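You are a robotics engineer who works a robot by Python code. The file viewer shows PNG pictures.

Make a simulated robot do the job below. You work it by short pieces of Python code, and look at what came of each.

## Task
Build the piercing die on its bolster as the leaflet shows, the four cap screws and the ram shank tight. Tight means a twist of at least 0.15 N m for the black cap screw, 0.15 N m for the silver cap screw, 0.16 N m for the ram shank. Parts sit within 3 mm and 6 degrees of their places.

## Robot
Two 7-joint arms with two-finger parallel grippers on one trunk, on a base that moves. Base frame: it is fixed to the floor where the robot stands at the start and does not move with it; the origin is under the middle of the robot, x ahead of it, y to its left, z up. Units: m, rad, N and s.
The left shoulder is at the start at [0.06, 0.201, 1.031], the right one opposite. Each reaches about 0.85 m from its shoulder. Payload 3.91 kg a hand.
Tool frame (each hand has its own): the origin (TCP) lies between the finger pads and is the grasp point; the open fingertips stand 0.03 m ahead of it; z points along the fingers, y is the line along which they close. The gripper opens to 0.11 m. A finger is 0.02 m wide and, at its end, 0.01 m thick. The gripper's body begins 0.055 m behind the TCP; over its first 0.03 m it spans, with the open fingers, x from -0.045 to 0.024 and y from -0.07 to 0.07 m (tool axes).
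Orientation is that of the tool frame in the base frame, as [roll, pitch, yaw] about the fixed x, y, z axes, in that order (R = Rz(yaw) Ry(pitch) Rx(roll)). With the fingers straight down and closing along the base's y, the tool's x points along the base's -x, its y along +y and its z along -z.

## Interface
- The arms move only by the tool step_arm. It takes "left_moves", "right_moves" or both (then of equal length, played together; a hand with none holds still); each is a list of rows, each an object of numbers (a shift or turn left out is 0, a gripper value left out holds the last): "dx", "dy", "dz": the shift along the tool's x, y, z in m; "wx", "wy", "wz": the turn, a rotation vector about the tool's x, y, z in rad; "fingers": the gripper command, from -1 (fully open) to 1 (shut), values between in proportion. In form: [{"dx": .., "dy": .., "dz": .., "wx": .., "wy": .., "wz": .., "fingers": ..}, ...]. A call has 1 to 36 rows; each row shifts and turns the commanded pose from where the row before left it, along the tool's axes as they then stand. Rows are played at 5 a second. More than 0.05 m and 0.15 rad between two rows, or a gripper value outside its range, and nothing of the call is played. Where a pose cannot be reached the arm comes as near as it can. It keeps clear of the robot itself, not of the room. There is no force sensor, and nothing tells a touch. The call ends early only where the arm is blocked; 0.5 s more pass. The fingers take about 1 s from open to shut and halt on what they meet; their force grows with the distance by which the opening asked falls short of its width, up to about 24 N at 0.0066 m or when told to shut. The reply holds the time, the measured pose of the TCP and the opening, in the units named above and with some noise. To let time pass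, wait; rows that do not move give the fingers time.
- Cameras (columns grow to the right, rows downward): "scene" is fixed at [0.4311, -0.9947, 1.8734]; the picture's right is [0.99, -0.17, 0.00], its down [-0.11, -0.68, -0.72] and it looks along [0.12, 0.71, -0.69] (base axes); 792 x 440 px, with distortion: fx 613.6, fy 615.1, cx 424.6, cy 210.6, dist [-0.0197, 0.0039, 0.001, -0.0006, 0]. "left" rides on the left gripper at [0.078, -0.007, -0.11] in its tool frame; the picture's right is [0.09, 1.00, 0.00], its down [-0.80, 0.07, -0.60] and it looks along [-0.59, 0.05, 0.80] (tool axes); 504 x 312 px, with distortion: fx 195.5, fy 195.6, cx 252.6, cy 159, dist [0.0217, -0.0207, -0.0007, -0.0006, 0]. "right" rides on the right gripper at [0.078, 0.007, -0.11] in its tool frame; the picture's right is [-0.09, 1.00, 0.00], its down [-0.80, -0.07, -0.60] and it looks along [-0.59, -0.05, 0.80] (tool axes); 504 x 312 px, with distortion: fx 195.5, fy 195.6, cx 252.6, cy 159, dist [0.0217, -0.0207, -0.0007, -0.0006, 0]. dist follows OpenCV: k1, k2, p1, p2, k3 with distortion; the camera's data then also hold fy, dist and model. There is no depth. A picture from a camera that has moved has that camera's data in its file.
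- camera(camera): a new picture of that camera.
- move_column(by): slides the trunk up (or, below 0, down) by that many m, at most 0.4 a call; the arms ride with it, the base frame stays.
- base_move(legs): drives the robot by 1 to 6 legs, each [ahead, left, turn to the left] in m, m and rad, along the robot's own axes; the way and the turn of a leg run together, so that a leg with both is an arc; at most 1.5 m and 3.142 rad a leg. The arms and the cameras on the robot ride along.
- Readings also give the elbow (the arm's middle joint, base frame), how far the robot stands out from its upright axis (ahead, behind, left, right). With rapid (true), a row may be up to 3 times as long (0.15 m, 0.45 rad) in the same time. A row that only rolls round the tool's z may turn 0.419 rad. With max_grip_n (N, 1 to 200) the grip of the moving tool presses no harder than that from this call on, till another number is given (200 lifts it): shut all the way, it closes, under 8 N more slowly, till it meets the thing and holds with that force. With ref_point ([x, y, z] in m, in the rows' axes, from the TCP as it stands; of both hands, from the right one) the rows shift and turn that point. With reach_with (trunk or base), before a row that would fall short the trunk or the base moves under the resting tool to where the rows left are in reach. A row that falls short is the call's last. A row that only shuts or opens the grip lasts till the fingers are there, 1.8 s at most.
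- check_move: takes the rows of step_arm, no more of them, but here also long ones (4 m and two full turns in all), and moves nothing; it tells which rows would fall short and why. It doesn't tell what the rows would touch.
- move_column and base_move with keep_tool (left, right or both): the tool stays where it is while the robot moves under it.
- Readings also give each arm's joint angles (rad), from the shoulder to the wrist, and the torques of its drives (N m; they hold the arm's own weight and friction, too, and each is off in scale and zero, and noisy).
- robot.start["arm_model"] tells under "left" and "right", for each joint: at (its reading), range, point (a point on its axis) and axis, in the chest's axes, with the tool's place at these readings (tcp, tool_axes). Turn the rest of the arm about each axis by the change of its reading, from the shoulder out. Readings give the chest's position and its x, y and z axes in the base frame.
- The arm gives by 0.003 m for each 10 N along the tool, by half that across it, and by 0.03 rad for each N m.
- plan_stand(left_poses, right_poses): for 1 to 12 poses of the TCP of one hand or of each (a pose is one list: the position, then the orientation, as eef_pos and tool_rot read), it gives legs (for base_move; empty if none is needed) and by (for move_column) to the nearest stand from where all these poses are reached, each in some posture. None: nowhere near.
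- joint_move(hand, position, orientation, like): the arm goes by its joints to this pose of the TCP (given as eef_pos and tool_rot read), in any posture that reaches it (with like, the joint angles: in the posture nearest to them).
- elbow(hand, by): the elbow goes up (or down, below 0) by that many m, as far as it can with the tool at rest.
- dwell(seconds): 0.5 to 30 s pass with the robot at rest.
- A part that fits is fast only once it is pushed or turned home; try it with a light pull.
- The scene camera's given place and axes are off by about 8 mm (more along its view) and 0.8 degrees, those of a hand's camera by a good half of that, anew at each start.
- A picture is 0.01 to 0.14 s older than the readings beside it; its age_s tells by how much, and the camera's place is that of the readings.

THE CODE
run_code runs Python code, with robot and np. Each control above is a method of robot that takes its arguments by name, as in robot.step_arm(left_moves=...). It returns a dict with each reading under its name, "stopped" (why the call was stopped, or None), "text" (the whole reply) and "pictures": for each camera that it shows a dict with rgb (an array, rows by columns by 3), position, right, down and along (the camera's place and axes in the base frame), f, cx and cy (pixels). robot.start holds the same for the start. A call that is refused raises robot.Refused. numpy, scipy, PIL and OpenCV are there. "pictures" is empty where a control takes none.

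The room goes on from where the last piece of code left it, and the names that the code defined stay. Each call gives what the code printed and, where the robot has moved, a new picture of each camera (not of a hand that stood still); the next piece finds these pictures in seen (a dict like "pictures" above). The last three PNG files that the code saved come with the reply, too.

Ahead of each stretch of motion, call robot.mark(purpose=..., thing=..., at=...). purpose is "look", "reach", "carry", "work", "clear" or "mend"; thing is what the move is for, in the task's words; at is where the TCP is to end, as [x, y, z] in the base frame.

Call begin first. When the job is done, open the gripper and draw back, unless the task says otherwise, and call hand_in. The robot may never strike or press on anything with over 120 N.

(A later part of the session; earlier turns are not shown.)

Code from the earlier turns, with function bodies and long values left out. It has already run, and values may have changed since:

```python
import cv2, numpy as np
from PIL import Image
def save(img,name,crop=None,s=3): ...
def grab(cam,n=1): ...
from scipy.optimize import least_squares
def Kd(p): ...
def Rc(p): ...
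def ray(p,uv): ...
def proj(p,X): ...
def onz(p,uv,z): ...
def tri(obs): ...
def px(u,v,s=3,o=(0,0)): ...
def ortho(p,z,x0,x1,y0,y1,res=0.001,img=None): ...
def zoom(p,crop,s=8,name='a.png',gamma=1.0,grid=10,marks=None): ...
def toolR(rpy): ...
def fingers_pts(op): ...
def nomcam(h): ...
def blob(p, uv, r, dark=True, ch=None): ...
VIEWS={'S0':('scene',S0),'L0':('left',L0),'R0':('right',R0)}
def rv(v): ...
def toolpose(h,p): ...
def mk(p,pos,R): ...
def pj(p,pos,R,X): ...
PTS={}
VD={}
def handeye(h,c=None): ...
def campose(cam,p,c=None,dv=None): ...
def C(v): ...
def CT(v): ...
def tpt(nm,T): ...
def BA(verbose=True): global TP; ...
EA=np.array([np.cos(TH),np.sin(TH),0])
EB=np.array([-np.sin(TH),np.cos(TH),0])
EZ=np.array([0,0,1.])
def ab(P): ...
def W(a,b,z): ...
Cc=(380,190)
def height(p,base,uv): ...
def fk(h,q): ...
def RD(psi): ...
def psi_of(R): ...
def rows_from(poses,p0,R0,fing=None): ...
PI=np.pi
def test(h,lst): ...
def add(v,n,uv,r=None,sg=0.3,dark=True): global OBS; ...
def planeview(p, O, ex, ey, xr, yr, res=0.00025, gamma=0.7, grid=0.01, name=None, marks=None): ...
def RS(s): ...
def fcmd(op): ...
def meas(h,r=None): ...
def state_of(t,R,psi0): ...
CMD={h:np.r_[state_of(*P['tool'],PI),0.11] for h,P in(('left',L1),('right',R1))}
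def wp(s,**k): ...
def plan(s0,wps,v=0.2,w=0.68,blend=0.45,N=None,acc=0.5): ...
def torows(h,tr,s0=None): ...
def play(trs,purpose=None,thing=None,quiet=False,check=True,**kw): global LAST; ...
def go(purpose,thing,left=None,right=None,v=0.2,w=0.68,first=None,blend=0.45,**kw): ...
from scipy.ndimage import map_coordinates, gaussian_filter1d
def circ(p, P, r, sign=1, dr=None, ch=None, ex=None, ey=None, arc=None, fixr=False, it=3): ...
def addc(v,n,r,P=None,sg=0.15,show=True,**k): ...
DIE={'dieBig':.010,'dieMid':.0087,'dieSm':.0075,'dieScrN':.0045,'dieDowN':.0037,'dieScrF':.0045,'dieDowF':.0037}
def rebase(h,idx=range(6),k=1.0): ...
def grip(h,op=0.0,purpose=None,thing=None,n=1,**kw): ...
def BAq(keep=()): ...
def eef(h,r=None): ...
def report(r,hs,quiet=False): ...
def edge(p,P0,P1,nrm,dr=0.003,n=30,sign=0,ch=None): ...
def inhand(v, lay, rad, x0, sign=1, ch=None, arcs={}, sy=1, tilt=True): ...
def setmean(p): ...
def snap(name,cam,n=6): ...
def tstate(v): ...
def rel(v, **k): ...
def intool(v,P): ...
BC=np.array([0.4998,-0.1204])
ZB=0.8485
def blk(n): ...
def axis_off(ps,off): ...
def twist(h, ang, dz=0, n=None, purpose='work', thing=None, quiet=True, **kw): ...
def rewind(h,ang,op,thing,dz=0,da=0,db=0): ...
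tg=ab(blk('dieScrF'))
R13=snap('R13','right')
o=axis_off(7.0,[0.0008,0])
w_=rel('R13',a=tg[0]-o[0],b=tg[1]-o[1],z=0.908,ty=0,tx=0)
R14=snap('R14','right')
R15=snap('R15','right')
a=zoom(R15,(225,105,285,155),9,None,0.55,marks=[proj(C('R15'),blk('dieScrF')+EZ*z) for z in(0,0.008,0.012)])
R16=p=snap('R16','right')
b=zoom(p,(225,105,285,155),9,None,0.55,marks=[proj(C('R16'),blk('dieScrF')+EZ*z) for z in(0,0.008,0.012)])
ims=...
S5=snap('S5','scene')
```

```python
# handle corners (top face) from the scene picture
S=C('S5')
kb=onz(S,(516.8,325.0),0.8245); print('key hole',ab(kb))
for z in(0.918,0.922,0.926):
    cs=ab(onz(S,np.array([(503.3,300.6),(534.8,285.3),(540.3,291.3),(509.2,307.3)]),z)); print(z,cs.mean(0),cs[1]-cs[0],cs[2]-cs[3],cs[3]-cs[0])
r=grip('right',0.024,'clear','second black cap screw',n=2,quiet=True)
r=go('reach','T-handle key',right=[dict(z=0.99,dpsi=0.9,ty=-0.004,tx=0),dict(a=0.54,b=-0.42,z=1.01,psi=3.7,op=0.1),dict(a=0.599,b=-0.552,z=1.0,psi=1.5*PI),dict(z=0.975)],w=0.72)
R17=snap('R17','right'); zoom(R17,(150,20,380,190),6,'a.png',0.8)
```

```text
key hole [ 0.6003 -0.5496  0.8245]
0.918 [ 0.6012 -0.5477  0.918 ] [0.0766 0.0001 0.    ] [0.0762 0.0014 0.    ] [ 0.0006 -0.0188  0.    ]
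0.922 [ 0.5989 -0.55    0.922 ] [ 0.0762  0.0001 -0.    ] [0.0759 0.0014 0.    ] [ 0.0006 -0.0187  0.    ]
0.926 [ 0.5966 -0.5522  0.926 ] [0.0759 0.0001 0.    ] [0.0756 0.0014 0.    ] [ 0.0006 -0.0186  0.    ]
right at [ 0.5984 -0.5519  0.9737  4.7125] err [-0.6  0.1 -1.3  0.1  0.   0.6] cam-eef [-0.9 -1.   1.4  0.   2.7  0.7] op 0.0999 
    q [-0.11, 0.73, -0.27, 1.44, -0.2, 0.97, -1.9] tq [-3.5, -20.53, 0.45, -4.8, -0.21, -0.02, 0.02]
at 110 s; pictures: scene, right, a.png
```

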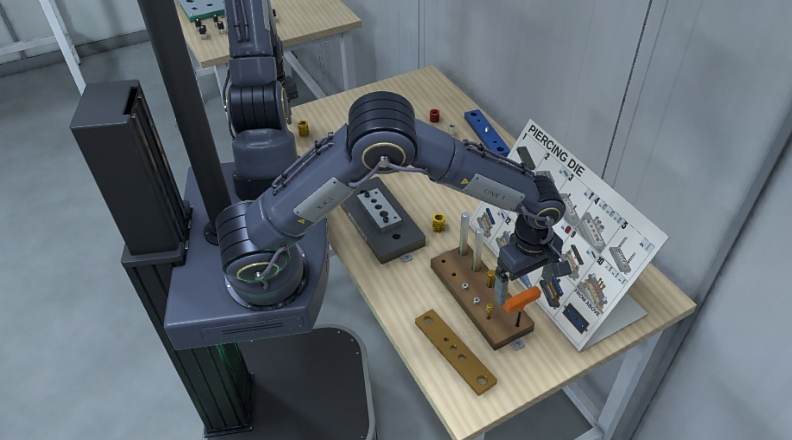

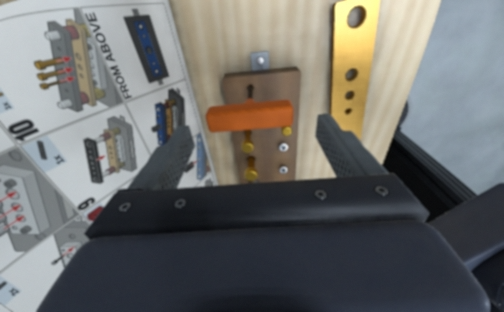

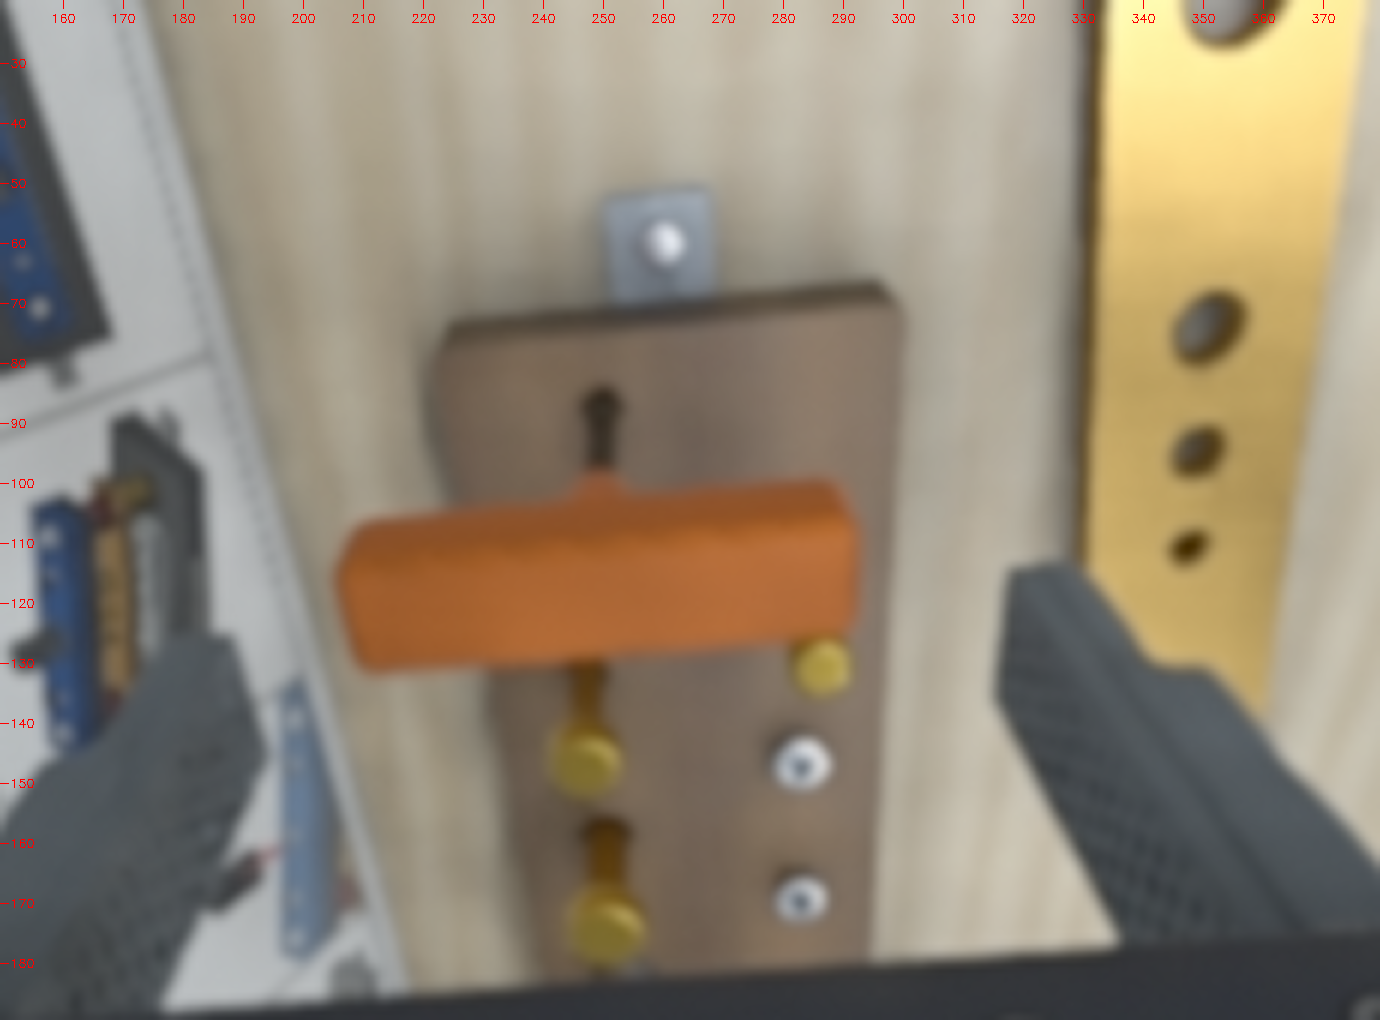

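```python
for n,r in[('gR',.0095),('gBig',.007),('gMid',.0055),('gSm',.004)]: addc('R17',n,r,ch=[1,0,-.5],sg=.2)
for n in('ss1','ss2'): addc('R17',n,0.0064,sign=-1,sg=.25)
add('R17','keyH',(249.8,87.5),None,.3); add('S0','keyH',(516.8,325.0),None,.4)
for n,a,b,r,s0 in[('pL',0.6105,-0.436,.009,(557,412)),('pM',0.611,-0.4846,.008,(624,495)),('pS',0.559,-0.505,.0062,(548,580))]:
    PTS[n]=W(a,b,0.868); add('S0',n,px(*s0,5,Cc),None,.5)
    for v in('R11','R17'):
        addc(v,n,r,sign=-1,ch=[.5,.7,-1.2],sg=.4)
add('R11','bs2',(252.5,125.6),None,.25); addc('R11','ysp',0.009,ch=[1,1,-1.5],sg=.4)
BAq(('keyH',))
for n in('keyH','pL','pM','pS','gL','gR','gSm','gMid','gBig','ss1','ss2'): print(n,ab(PTS[n]))
ims=[planeview(C(v),W(0.6,-0.55,0.921),EA,-EB,(-0.05,0.05),(-0.03,0.03),0.0001,gamma=.8) for v in('R17','S5')]
Image.fromarray(np.vstack(ims)).save('a.png')
```

```text
R17 gR shift [ 1.14 -1.35] dia 20.84 rms 0.11
R17 gBig shift [ 1.14 -1.28] dia 15.33 rms 0.13
R17 gMid shift [ 1.11 -1.51] dia 11.86 rms 0.12
R17 gSm shift [ 1.13 -1.59] dia 8.34 rms 0.09
R17 ss1 shift [ 1.11 -2.16] dia 14.03 rms 0.38
R17 ss2 shift [ 0.51 -1.87] dia 13.81 rms 0.36
R11 pL shift [-0.06  1.95] dia 18.10 rms 0.35
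R17 pL shift [ 0.62 -3.27] dia 19.93 rms 0.91
R11 pM shift [-0.39  1.15] dia 15.42 rms 0.39
R17 pM shift [ 0.06 -3.52] dia 16.25 rms 0.61
R11 pS shift [0.47 2.03] dia 12.10 rms 0.31
R17 pS shift [ 0.21 -1.61] dia 11.30 rms 0.19
R11 ysp shift [-0.36 -0.79] dia 18.62 rms 0.12
L0 rms 0.27 [] [-0.12  0.19  0.69 -1.22 -0.46  0.08]
L1 rms 0.32 [] [ 0.06  0.15 -0.01  0.02  0.14 -0.31]
L2 rms 0.14 [] [-0.33 -0.42 -0.25 -0.1   0.48  0.53]
L3 rms 0.14 [] [ 0.17 -0.87  0.58 -0.47 -0.53 -0.05]
L4 rms 0.17 [] [-0.32 -0.47 -0.14 -0.29  0.61  0.2 ]
L5 rms 0.76 [] [-0.16  0.26  0.11  0.1  -0.17 -0.23]
L6 rms 0.04 [] [ 0.23  0.32  0.    0.07 -0.05 -0.17]
L7 rms 0.05 [] [ 0.3   0.7  -0.15  0.2  -0.08  0.11]
R0 rms 0.28 [] [-0.1  -0.27  0.06 -0.79 -0.32 -0.14]
R1 rms 0.18 [] [-0.05  0.13 -0.25 -0.34  0.3   0.02]
R11 rms 0.07 [] [ 0.25  0.27  0.13  0.17 -0.04 -0.38]
R17 rms 0.13 [] [-0.6   0.27  0.47  0.39  0.66  0.14]
R2 rms 0.25 [] [ 0.17  0.17 -0.57  0.52 -0.03 -0.41]
R3 rms 0.25 [] [-0.12 -0.43 -0.35 -0.69 -0.88  2.35]
R4 rms 0.17 [] [ 0.66 -0.06 -0.22  0.19  0.49 -0.58]
S0 rms 0.25 [] 
left tool [[-0.1, -0.2], [0.1, -0.1], [-0.1, 0.0], [-0.2, -0.1], [1.3, 0.4], [-0.4, 0.8], [-0.7, 2.1]]
right tool [[-0.2, 0.0], [-0.1, -0.0], [0.1, -0.1], [-0.1, 0.3], [0.8, -0.3], [-0.1, -0.1], [1.2, -0.6], [-0.8, 3.1]]
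scene [ -2.8 -14.    0.4  -5.7  -7.6  -7.1] +- [2.7 1.5 3.6 1.8 2.4 1.1]
left [ 8.3  6.3 -1.2  3.8 -7.1  5. ] +- [0.5 0.2 0.8 1.1 1.9 1.2]
right [-2.7 -1.2 -0.7 -4.9  1.7  1.1] +- [0.4 0.2 0.8 1.  1.5 1.1]
TP [ 0.0226 -0.0627  0.0253  0.0461  0.0093  0.03  ]
keyH [ 0.753  -0.3104  0.8228] [0.6 1.  2.4]
keyH [ 0.601  -0.5496  0.8228]
pL [ 0.6104 -0.4355  0.8656]
pM [ 0.6106 -0.4857  0.8659]
pS [ 0.5585 -0.5052  0.8663]
gL [ 0.4535 -0.4384  0.8098]
gR [ 0.4733 -0.6133  0.8098]
gSm [ 0.4601 -0.4988  0.8098]
gMid [ 0.4628 -0.5228  0.8098]
gBig [ 0.4662 -0.5505  0.8098]
ss1 [ 0.5581 -0.415   0.8348]
ss2 [ 0.5584 -0.4602  0.8348]
at 110 s; pictures: a.png
```

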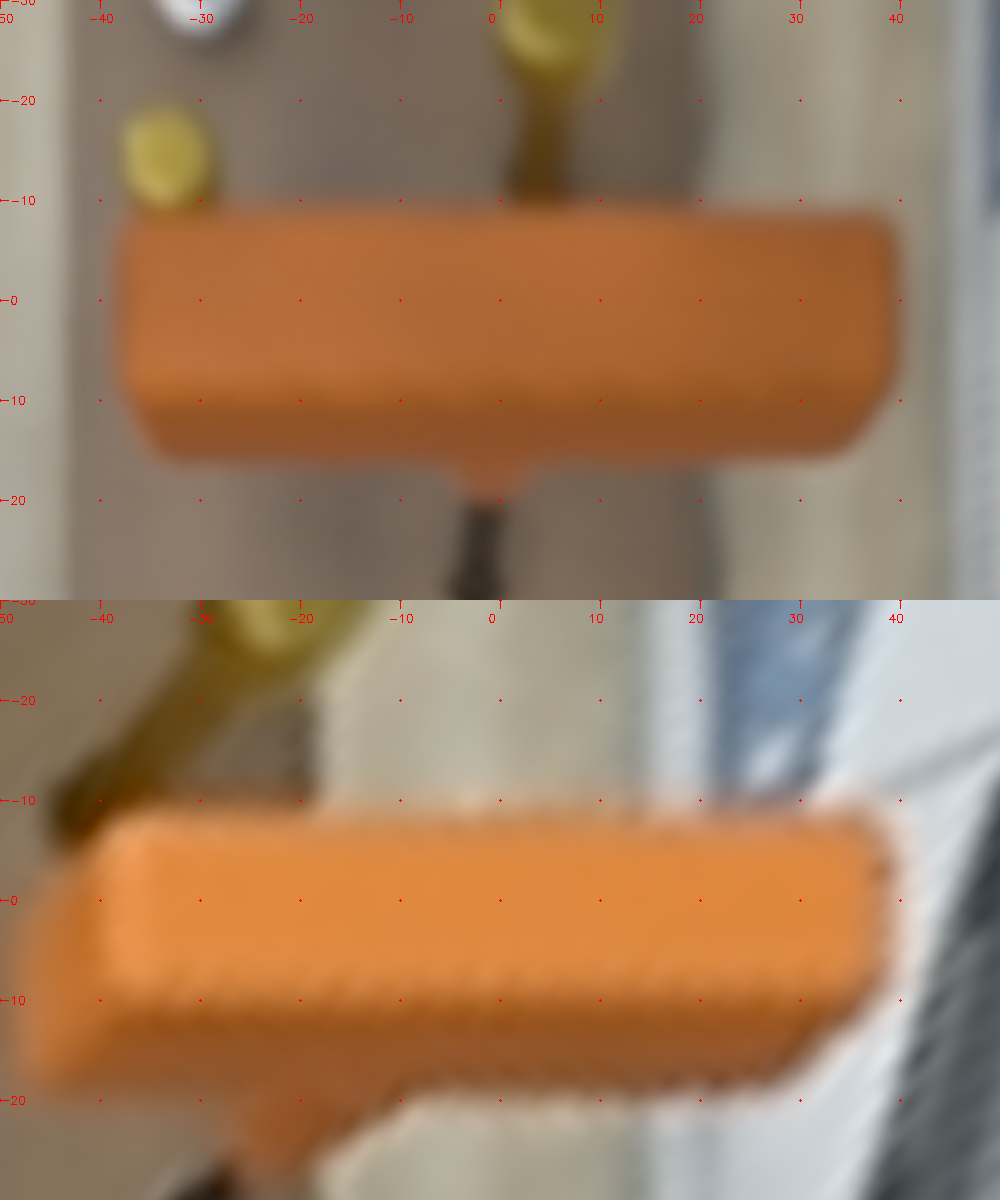

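```python
w_=rel('R17',a=0.6008,b=-0.5500,z=0.927,psi=1.5*PI,ty=0,tx=0,op=0.094); print(w_)
r=go('reach','T-handle key',right=[w_],v=0.08,quiet=True)
r=grip('right',0)
KEYCMD=CMD['right'].copy(); R18=snap('R18','right'); KEYST=tstate('R18'); print(KEYST)
r=go('carry','T-handle key',right=[dict(dz=0.05)],v=0.08)
R19=snap('R19','right'); S6=snap('S6','scene')
zs=(0.007,0.04,0.10,0.11,0.12,0.13)
a=zoom(R18,(215,60,295,160),9,None,0.7,marks=[proj(CT('R18'),[0,0,z]) for z in zs]); b=zoom(R19,(215,60,295,160),9,None,0.7,marks=[proj(CT('R18'),[0,0,z]) for z in zs])
Image.fromarray(np.hstack([a,b])).save('a.png')
t,R=R19['tool']; zoom(S6,(485,260,555,345),12,'b.png',0.8,marks=[proj(C('S6'),t+R@[0,0,z]) for z in zs])
```

```text
{'a': np.float64(0.602284789191638), 'b': np.float64(-0.5500338725906294), 'z': np.float64(0.9271278845134132), 'psi': np.float64(4.712128071288076), 'ty': np.float64(-0.0007340827381406498), 'tx': np.float64(-0.000458377913882298), 'op': 0.094}
right at [ 0.6012 -0.5494  0.9263  4.7115] err [-1.   0.6 -0.8 -0.6 -5.3  1.1] cam-eef [ 1.3 -1.   0.8  1.7  5.6  1.1] op 0.0793 
    q [-0.08, 0.82, -0.26, 1.44, -0.2, 0.87, -1.89] tq [-4.87, -23.49, 0.43, -4.18, 0.04, -0.21, 0.13]
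[ 0.6019 -0.55    0.9267  4.7123 -0.0032  0.0011]
right at [ 0.601  -0.5486  0.9754  4.7135] err [-1.3  1.4 -1.7  1.4  0.7  8.1] cam-eef [ 0.7 -0.1  1.7 -1.5  2.9 -2.9] op 0.0793 
    q [-0.11, 0.73, -0.26, 1.43, -0.21, 0.97, -1.88] tq [-3.9, -21.29, 0.23, -5.11, -0.1, 0.01, 0.02]
at 116 s; pictures: scene, right, a.png, b.png
```

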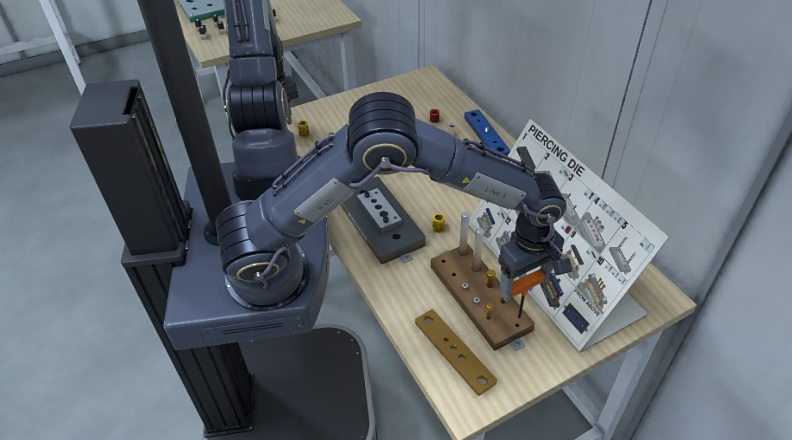

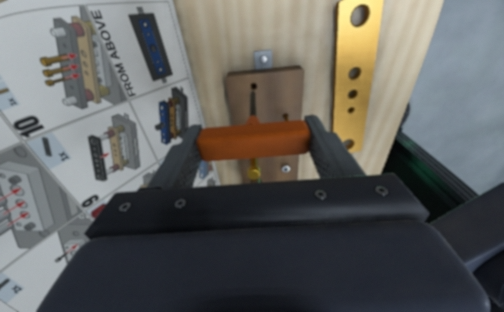

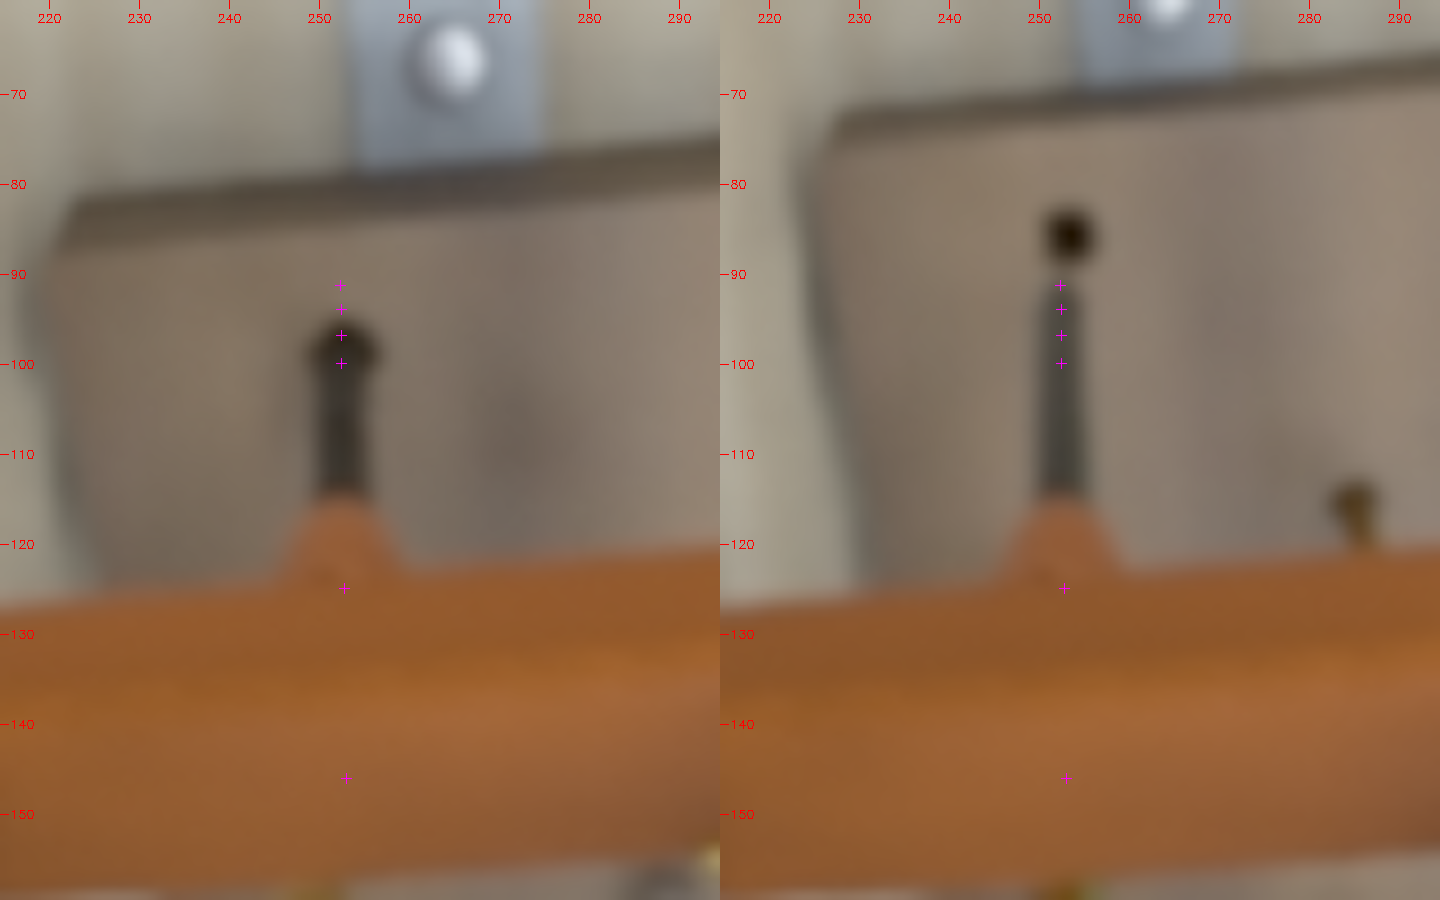

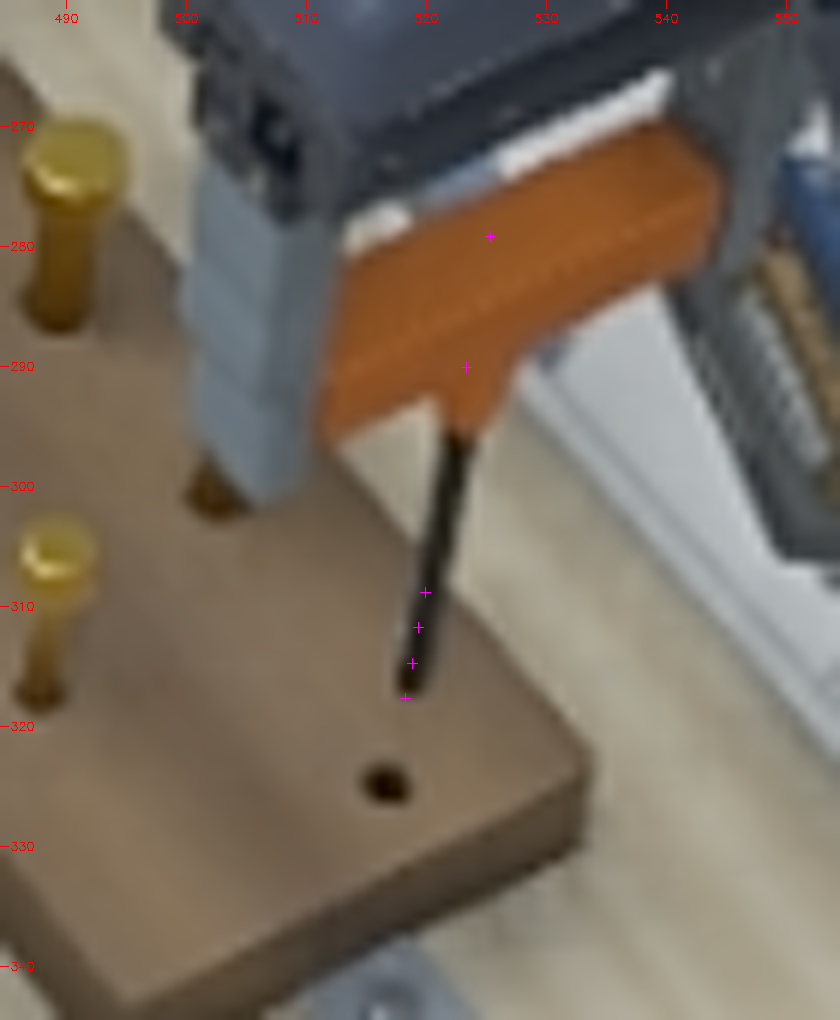

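```python
KT=0.126
tg=ab(blk('dieScrF'))
r=go('carry','T-handle key',right=[dict(z=1.025),dict(a=0.535,b=-0.38,z=1.025,psi=5.7),dict(a=tg[0]+0.0015,b=tg[1]-0.001,z=1.015,psi=6.9,ty=-0.003,tx=-0.002),dict(z=0.996)],blend=0.6)
R20=snap('R20','right'); zoom(R20,(200,45,310,125),11,'a.png',0.7,marks=[proj(C('R20'),blk(n)) for n in DIE if n!='dieScrF']+[proj(C('R20'),blk('dieScrF')+0.009*EZ),proj(CT('R20'),[0,0,KT])])
print(tstate('R20'))
```

```text
right at [ 0.4928 -0.169   0.9954  6.9035] err [-1.5  2.3 -0.6  3.5  7.  -2.6] cam-eef [-0.7 -0.2  0.3 -0.1  2.4  1.7] op 0.0793 
    q [-0.6, 0.72, 0.31, 1.9, -0.56, 0.9, -2.82] tq [-2.22, -17.22, 1.41, -3.67, -0.13, -0.14, 0.09]
[ 0.4925 -0.1691  0.9955  6.9034  0.0052 -0.0037]
at 120 s; pictures: scene, right, a.png
```

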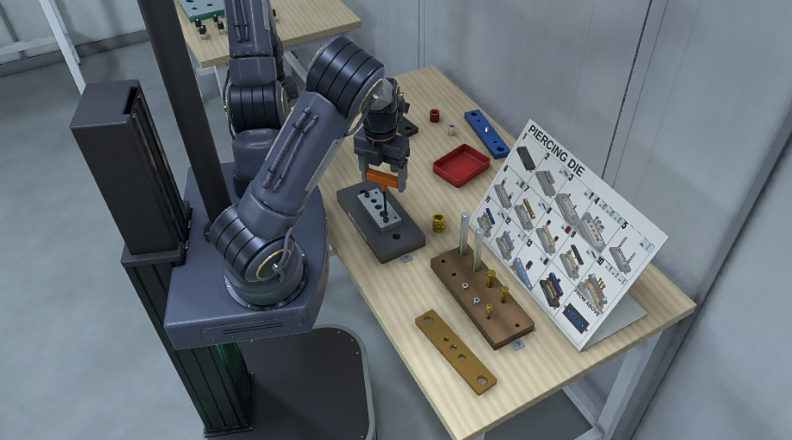

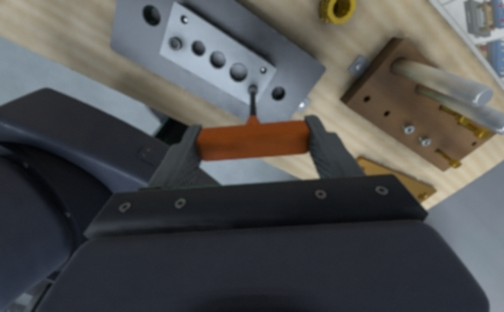

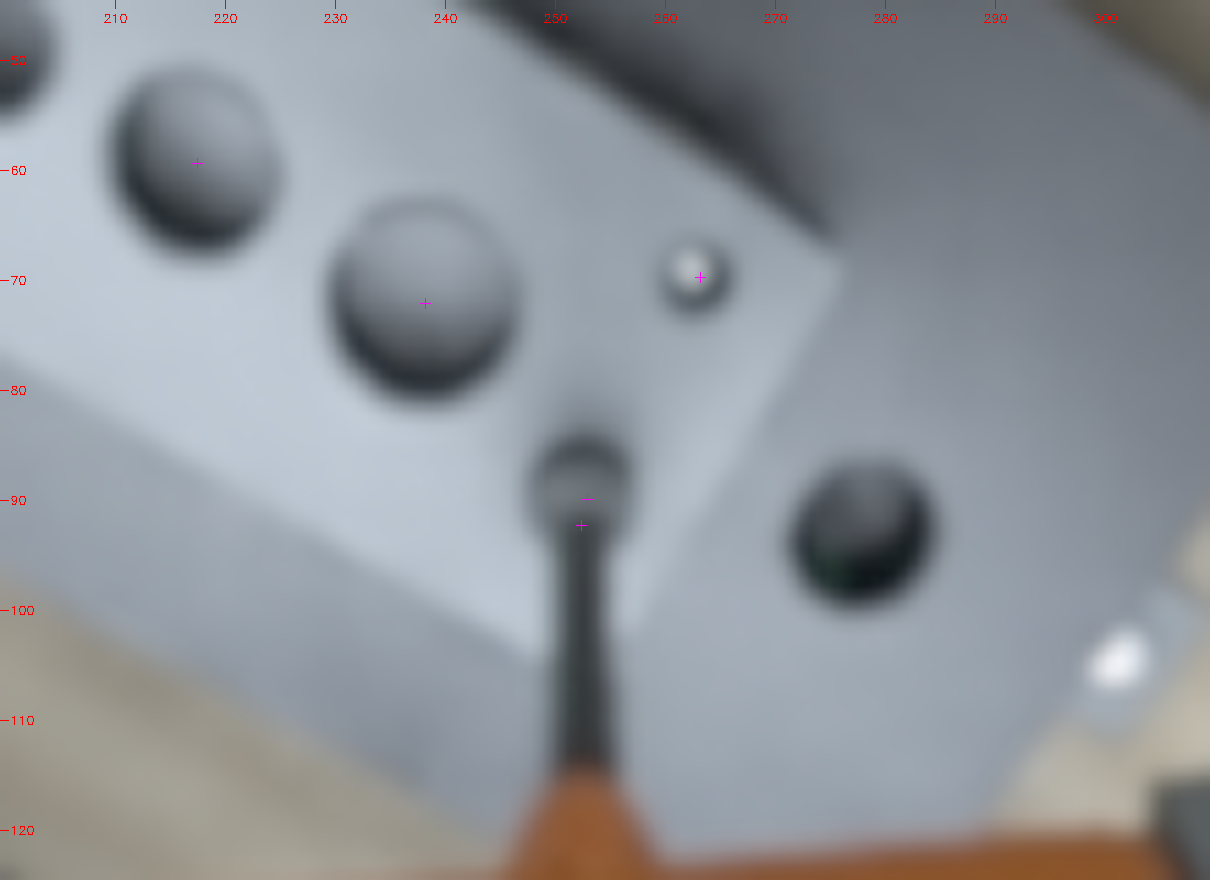

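```python
def circle_pts(P,r,n=36,arc=(0,2*PI)):
    th=np.linspace(*arc,n,endpoint=False); N=np.cos(th)[:,None]*EA+np.sin(th)[:,None]*EB; return P+r*N,N
def line_pts(P0,P1,n=20):
    d=(P1-P0)/np.linalg.norm(P1-P0); return P0+np.linspace(0.05,0.95,n)[:,None]*(P1-P0),np.tile(np.cross(d,EZ),(n,1))
def rect_pts(c,ha,hb,z,sides='fblr',n=20):
    q=lambda i,j:W(c[0]+i*ha,c[1]+j*hb,z)
    d={'f':(q(-1,1),q(-1,-1)),'b':(q(1,-1),q(1,1)),'l':(q(1,1),q(-1,1)),'r':(q(-1,-1),q(1,-1))}
    return [line_pts(*d[s],n) for s in sides]
def hidden(v,uv,extra=None):
    cam,p=VIEWS[v]; m=np.zeros((312,504),np.uint8); ct=CT(v); op=p['op']
    for s in(-1,1):
        P=np.array([[x,s*y,z] for x in(-0.0115,0.0115) for y,z in[(op/2-0.001,0.031),(op/2+0.011,0.031),(op/2+0.02,0.0),(op/2-0.001,-0.055),(op/2+0.022,-0.055)]])
        cv2.fillConvexPoly(m,cv2.convexHull(np.round(proj(ct,P)).astype(np.int32)),1)
    e=proj(ct,[[0.024,-0.062,-0.053],[0.024,0.062,-0.053]]); cv2.fillPoly(m,[np.int32([e[0],e[1],(503,e[1][1]+60),(503,311),(0,311),(0,e[0][1]+60)])],1)
    for P in(extra or []): cv2.fillConvexPoly(m,cv2.convexHull(np.round(proj(ct,P)).astype(np.int32)),1)
    m=cv2.dilate(m,np.ones((5,5),np.uint8)); u=np.round(uv).astype(int)
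    out=(u[:,0]<3)|(u[:,0]>500)|(u[:,1]<3)|(u[:,1]>308); u=np.clip(u,0,[503,311])
    return out|(m[u[:,1],u[:,0]]>0)
def cyl(x,y,r,z0,z1): return np.array([[x+r*np.cos(t),y+r*np.sin(t),z] for t in np.linspace(0,2*PI,16) for z in(z0,z1)])
def box(x0,x1,y0,y1,z0,z1): return np.array([[x,y,z] for x in(x0,x1) for y in(y0,y1) for z in(z0,z1)])
def track(v,model,extra=None,name=None,sig=(1.5e-3,1.5e-3,0.7e-3,1.5e-3),crop=None,s=5,store=True):
    cam,p=VIEWS[v]; P=np.vstack([m[0] for m in model]); N=np.vstack([m[1] for m in model])
    if store: VD[v]=np.zeros(6)
    d=np.zeros(4); base=VD.get(v,np.zeros(6)); img=p['f32']
    cp=lambda d:mk(p,*campose(cam,p,None,base+np.r_[d[:3],0,0,d[3]]))
    ok=~hidden(v,proj(cp(d),P),extra); ok&=((P-cp(d)['position'])@cp(d)['along'])>0.02; P=P[ok];N=N[ok]
    for rng in(3.0,1.8,1.3):
        c=cp(d); u=proj(c,P); T=np.cross(N,EZ); t=proj(c,P+1e-4*T)-u; t/=np.linalg.norm(t,axis=1)[:,None]; n=np.c_[-t[:,1],t[:,0]]
        rs=np.linspace(-rng,rng,41); q=u[:,None]+rs[None,:,None]*n[:,None]
        g=np.sqrt(sum(np.gradient(map_coordinates(img[...,i],[q[...,1].ravel(),q[...,0].ravel()],order=3,mode='nearest').reshape(len(P),-1),rs,axis=1)**2 for i in range(3)))
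        i=g.argmax(1); w=np.clip(g.max(1)/25,0,1)*((i>0)&(i<40)); m=u+rs[i][:,None]*n
        f=lambda d:np.r_[w*((proj(cp(d),P)-m)*n).sum(1)/0.6,d/np.array(sig)]
        s_=least_squares(f,d,x_scale=1e-3,loss='cauchy',f_scale=0.6); d=s_.x
    e=((proj(cp(d),P)-m)*n).sum(1)[w>0.3]
    print(v,'track shift ab',(ab(d[:3])*1e3).round(2),'yaw %.1f'%(d[3]*1e3),'n',len(e),'med %.2f'%np.median(np.abs(e)))
    if name:
        u=proj(cp(d),P); lo=np.maximum(u.min(0)-12,0).astype(int); hi=np.minimum(u.max(0)+12,[504,312]).astype(int)
        crop=crop or (*lo,*hi); s=max(2,min(10,int(1300/(crop[2]-crop[0])),int(1000/(crop[3]-crop[1])))); im=zoom(p,crop,s,None,0.7,20)
        for x in u: cv2.circle(im,tuple(np.round(((x-crop[:2]+.5)*s-.5)*16).astype(int)),20,(0,255,0),-1,cv2.LINE_AA,4)
        Image.fromarray(im).save(name)
    if store: VD[v]=base+np.r_[d[:3],0,0,d[3]]
    return d
RB={'dieBig':.0105,'dieMid':.0092,'dieSm':.0078,'dieDowN':.0038,'dieDowF':.0038}
def M_block(holes=RB): return [circle_pts(blk(n),RB[n],36 if RB[n]>.005 else 16) for n in holes]+rect_pts(BC,0.028,0.062,ZB)
HL=W(0.4997,-0.0326,0.8285); HR=W(0.4999,-0.2082,0.8285)
def M_bolster(holes=True): return rect_pts((0.4998,-0.1204),0.06,0.125,0.8285)+([circle_pts(HL,0.0101),circle_pts(HR,0.0101)] if holes else [])
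KEYM=[box(-0.011,0.011,-0.041,0.041,0.005,0.03),cyl(0,0,0.003,0.03,KT),cyl(0,0,0.007,0.02,0.055)]
track('R20',M_block()+M_bolster(),KEYM,'a.png')
def tipw(v,P): 
    cam,p=VIEWS[v]; t,R=p['tool']; d=VD.get(v,np.zeros(6)); return t+d[:3]+rv(d[3:])@R@np.array(P)
print(ab(tipw('R20',[0,0,KT])),tg)
for v in('R13','R7'): track(v,M_block()+M_bolster(),[cyl(0,0,0.007,0.02,0.058)],'b.png' if v=='R13' else None)
ims=[planeview(C(v),blk(n)+EZ*0.0085,-EB,-EA,(-0.015,0.015),(-0.015,0.015),0.0001,gamma=.6,marks=[(0,0,0.0065)]) for v,n in(('R13','dieScrN'),('R20','dieScrN'),('R20','dieScrF'))]
Image.fromarray(np.hstack(ims)).save('c.png')
```

```text
R20 track shift ab [ 0.42 -0.23  0.63] yaw -0.7 n 288 med 0.32
[ 0.4937 -0.1693  0.8702] [ 0.4928 -0.1703  0.8485]
R13 track shift ab [ 0.27 -0.29 -0.59] yaw -0.3 n 242 med 0.26
R7 track shift ab [0.06 0.58 1.74] yaw -0.1 n 137 med 0.29
at 120 s; pictures: a.png, b.png, c.png
```

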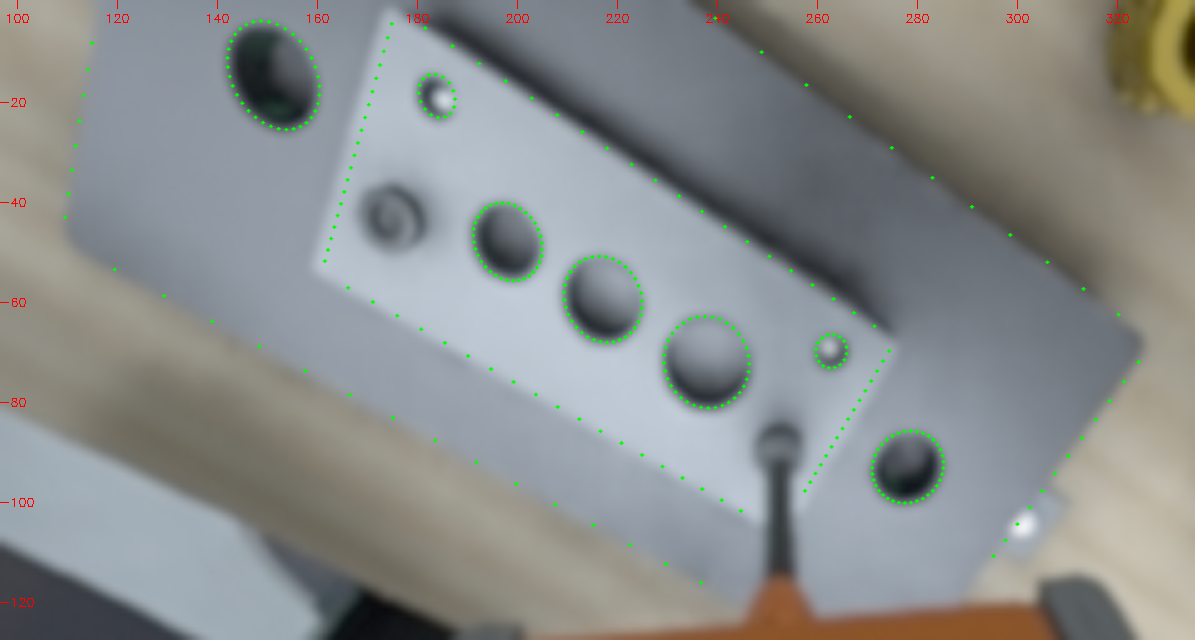

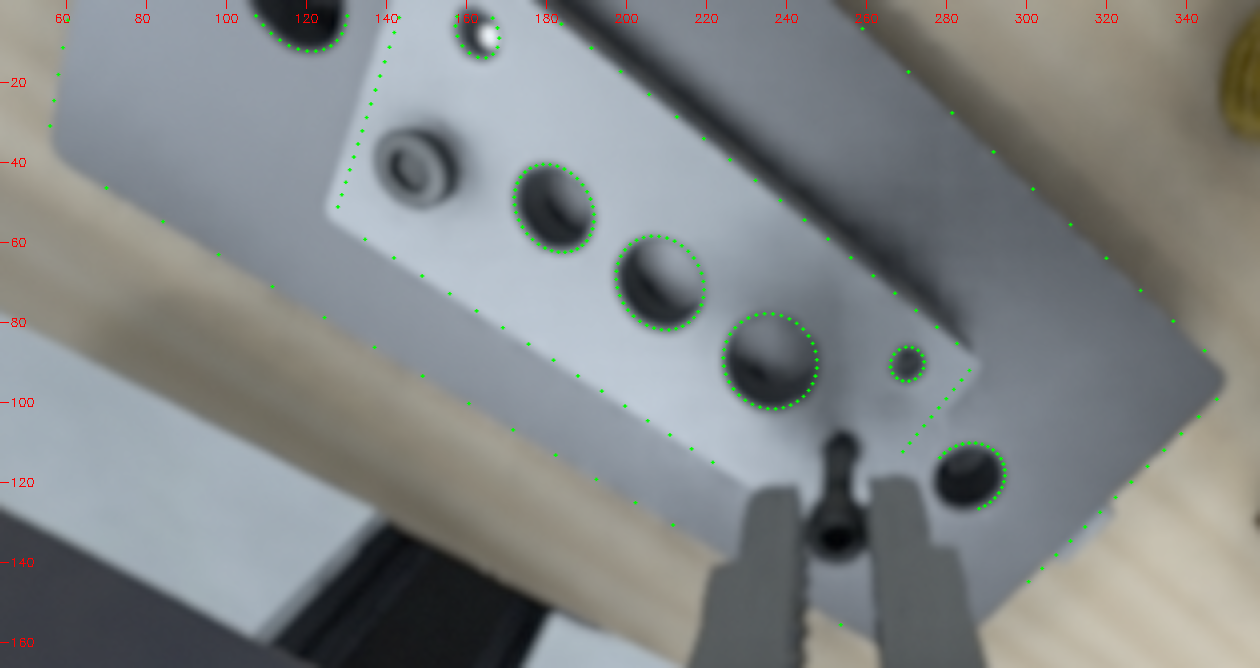

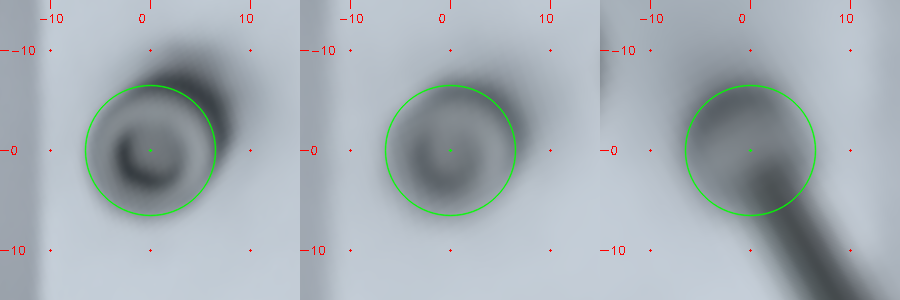

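```python
def M_block(holes=RB): return [circle_pts(blk(n),RB[n],36 if RB[n]>.005 else 16) for n in holes]+rect_pts(BC,0.028,0.063,ZB)
def tiprel(v,Pt,target,k=1.0):
    e=np.array(target)-ab(tipw(v,Pt)); h=VIEWS[v][0]
    return dict(a=CMD[h][0]+k*e[0],b=CMD[h][1]+k*e[1],z=CMD[h][2]+e[2])
w_=tiprel('R20',[0,0,KT],[0.4926,-0.1703,0.8600],0.8)
r=go('carry','T-handle key',right=[w_],v=0.03)
R21=snap('R21','right'); track('R21',M_block()+M_bolster(),KEYM)
print(ab(tipw('R21',[0,0,KT])))
planeview(C('R21'),blk('dieScrF')+EZ*0.009,-EB,-EA,(-0.015,0.015),(-0.015,0.015),0.00005,gamma=.8,marks=[(0,0,0.0065)],name='a.png')
```

```text
right at [ 0.4929 -0.1696  0.9849  6.9025] err [-0.6  2.4 -0.9  2.5  7.  -2.6] cam-eef [-0.4  1.7  2.9 -0.8  3.8  0.5] op 0.0793 
    q [-0.6, 0.74, 0.3, 1.92, -0.58, 0.87, -2.8] tq [-2.8, -17.12, 1.44, -3.52, -0.2, -0.16, 0.1]
R21 track shift ab [-1.27 -0.85 -0.44] yaw -3.6 n 324 med 0.36
[ 0.4924 -0.1697  0.8599]
at 121 s; pictures: scene, right, a.png
```

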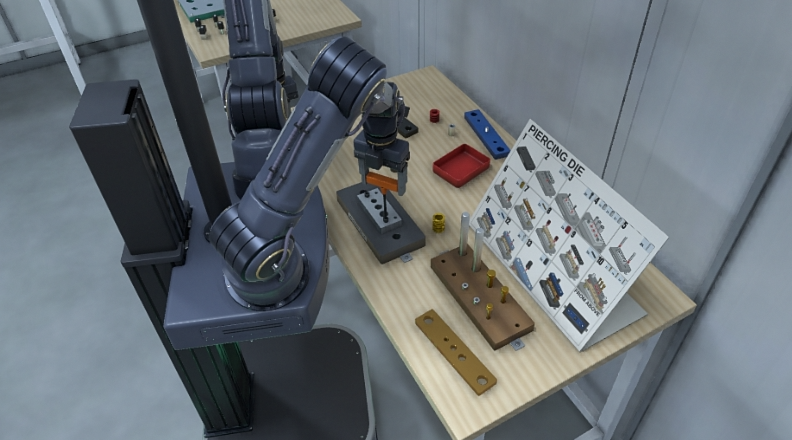

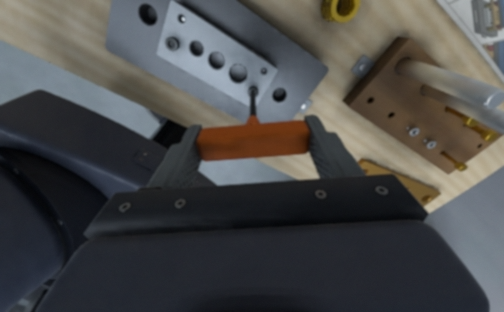

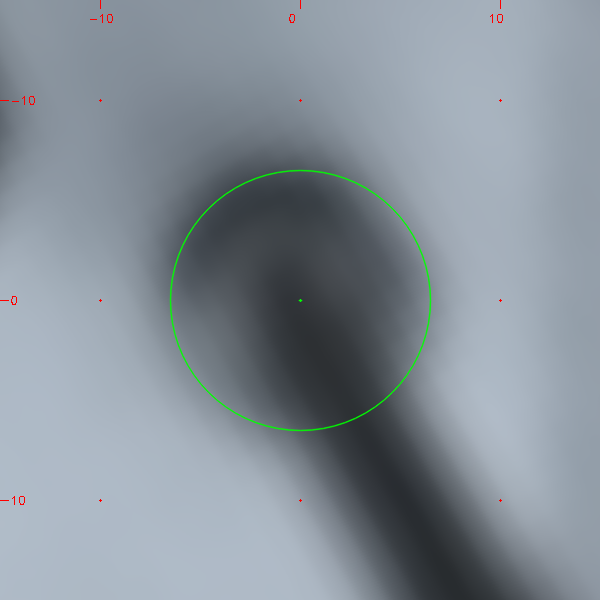

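```python
r=go('work','second black cap screw',right=[dict(db=-0.0005,dz=-0.0045)],v=0.015)
def chk(model,extra,Pt,name='tmp'):
    snap(name,'right' if name[0] in'tR' else 'left',4); track(name,model,extra); q=ab(tipw(name,Pt)); print('   tip',q); return q
chk(M_block()+M_bolster(),KEYM,[0,0,KT])
r=twist('right',1.1,-1e-6,n=8,thing='second black cap screw')
chk(M_block()+M_bolster(),KEYM,[0,0,KT])
planeview(C('tmp'),blk('dieScrF')+EZ*0.009,-EB,-EA,(-0.015,0.015),(-0.015,0.015),0.00005,gamma=.8,marks=[(0,0,0.0065)],name='a.png')
```

```text
right at [ 0.492  -0.1703  0.9813  6.9025] err [-1.4  2.3 -0.   2.5  7.  -4.6] cam-eef [ 0.3  0.1  1.4 -0.5  2.4  0.9] op 0.0793 
    q [-0.6, 0.74, 0.3, 1.92, -0.58, 0.86, -2.8] tq [-2.6, -15.95, 1.25, -2.82, 0.0, 0.36, 0.03]
tmp track shift ab [-0.79 -0.06 -0.19] yaw -0.7 n 311 med 0.39
   tip [ 0.4924 -0.1705  0.8558]
psi 5.80 pos [ 0.4918 -0.1704  0.9813] err [-1.7  2.1 -0.   4.5  3.  10.6] op 0.0793 q7 -1.908 tq [-2.22, -15.87, -0.33, -2.29, -0.35, 0.6, 0.02]
tmp track shift ab [-1.14  0.27  0.66] yaw -7.4 n 251 med 0.31
   tip [ 0.4916 -0.1698  0.8566]
at 124 s; pictures: scene, right, a.png
```

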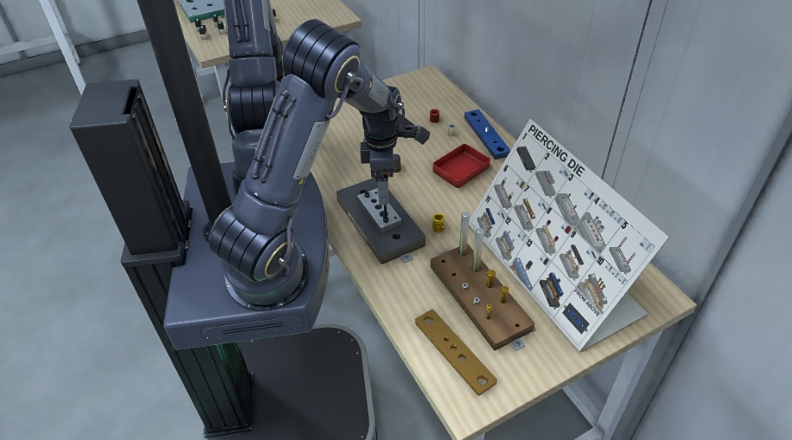

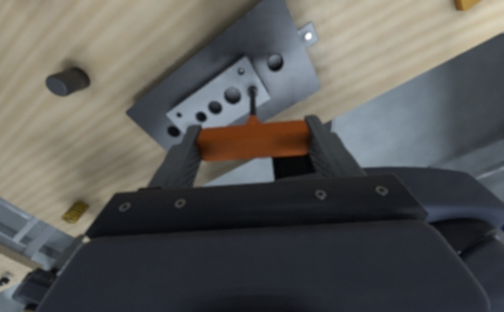

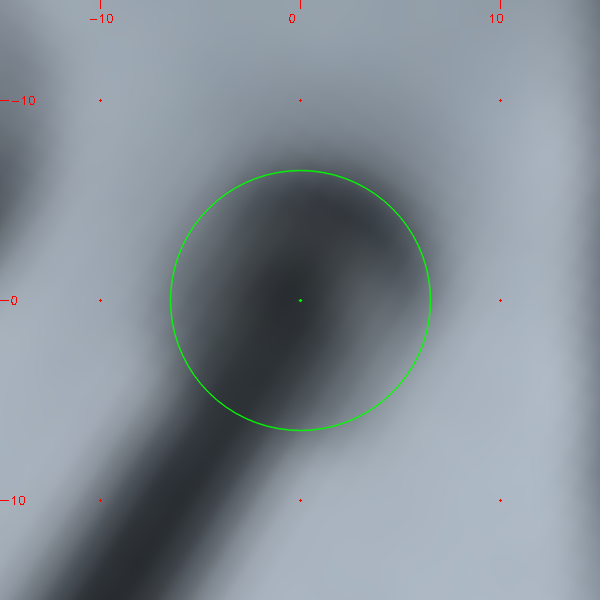

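```python
for k in range(3):
    r=twist('right',0.9,-0.002 if k==0 else -1e-6,n=7,thing='second black cap screw')
    chk(M_block()+M_bolster(),KEYM,[0,0,KT])
    if abs(r['right_joint torques'][6])>0.25: break
planeview(C('tmp'),blk('dieScrF')+EZ*0.009,-EB,-EA,(-0.015,0.015),(-0.015,0.015),0.00005,gamma=.8,marks=[(0,0,0.0065)],name='a.png')
```

```text
psi 4.90 pos [ 0.4912 -0.1712  0.9794] err [-2.3  1.3  0.1 -1.5 -6.  12.6] op 0.0793 q7 -1.182 tq [-2.0, -14.81, -1.13, -2.04, -0.25, 0.64, 0.09]
tmp track shift ab [-0.62 -0.51  1.96] yaw -0.4 n 167 med 0.35
   tip [ 0.4922 -0.1703  0.8562]
psi 4.00 pos [ 0.4912 -0.1709  0.979 ] err [-2.3  1.6 -0.3  2.5 -7.   5.6] op 0.0793 q7 -0.487 tq [-1.69, -13.92, -1.65, -2.58, -0.19, 0.73, 0.08]
tmp track shift ab [-0.7  -0.34  1.45] yaw -0.3 n 147 med 0.27
   tip [ 0.4922 -0.1705  0.8553]
psi 3.10 pos [ 0.4926 -0.1716  0.9793] err [-0.8  1.  -0.   0.5 -3.  -4.6] op 0.0793 q7 0.185 tq [-1.35, -14.34, -2.58, -3.42, -0.27, 0.16, 0.1]
tmp track shift ab [-1.21  0.17  0.46] yaw 0.4 n 288 med 0.45
   tip [ 0.4923 -0.17    0.8539]
at 130 s; pictures: scene, right, a.png
```

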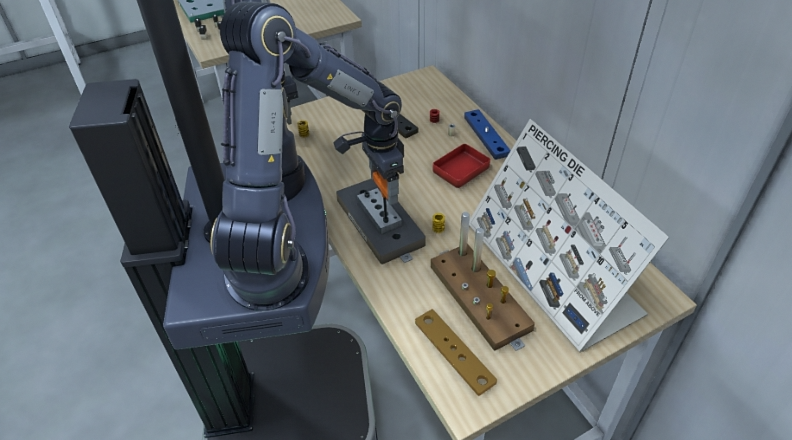

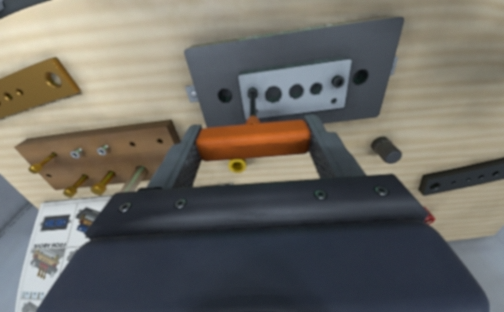

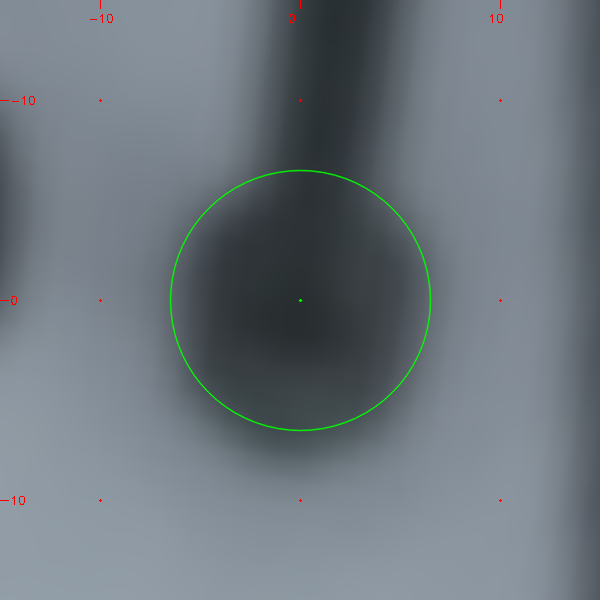

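```python
for k in range(8):
    r=twist('right',0.33,-0.00008,n=3,thing='second black cap screw')
    if abs(r['right_joint torques'][6])>0.22 or r['right_joint angles'][6]>2.55: break
chk(M_block()+M_bolster(),KEYM,[0,0,KT])
```

```text
psi 2.77 pos [ 0.4921 -0.1716  0.9792] err [-1.4  1.  -0.  -2.7 -4.  -6.6] op 0.0793 q7 0.449 tq [-1.45, -15.79, -2.81, -3.09, -0.44, 0.15, 0.03]
psi 2.44 pos [ 0.4921 -0.1713  0.9786] err [-1.4  1.3 -0.6 -0.7 -5.  -8.6] op 0.0793 q7 0.71 tq [-1.12, -15.7, -3.6, -3.36, -0.34, 0.26, 0.05]
psi 2.11 pos [ 0.4925 -0.1716  0.9786] err [-1.   0.9 -0.5  1.3  2.  -7.6] op 0.0793 q7 0.955 tq [-0.84, -15.34, -3.64, -2.13, -0.62, 0.03, 0.03]
psi 1.78 pos [ 0.4923 -0.1708  0.9785] err [-1.2  1.7 -0.5 -0.7 -2.  -7.6] op 0.0793 q7 1.234 tq [-1.64, -16.35, -4.26, -3.16, -0.4, 0.38, 0.07]
psi 1.45 pos [ 0.4921 -0.1691  0.9782] err [-1.3  3.4 -0.7  4.3  1.  -0.6] op 0.0793 q7 1.499 tq [-1.04, -16.5, -3.89, -2.14, -0.31, -0.03, 0.03]
psi 1.12 pos [ 0.492  -0.1691  0.9782] err [-1.4  3.4 -0.6  2.3  1.  -1.6] op 0.0793 q7 1.78 tq [-1.55, -16.02, -4.32, -2.56, 0.01, -0.01, 0.06]
psi 0.79 pos [ 0.4923 -0.1697  0.978 ] err [-1.1  2.8 -0.8  0.3  4.   3.6] op 0.0793 q7 2.068 tq [-1.28, -16.55, -5.39, -2.63, -0.33, 0.06, 0.11]
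psi 0.46 pos [ 0.4933 -0.1711  0.979 ] err [-0.1  1.5  0.3 -3.7  7.   7.6] op 0.0793 q7 2.384 tq [-1.16, -16.41, -5.45, -2.9, -0.81, 0.07, 0.15]
tmp track shift ab [-0.58 -0.38  0.2 ] yaw -1.1 n 316 med 0.32
   tip [ 0.4928 -0.1704  0.8531]
at 138 s; pictures: scene, right
```

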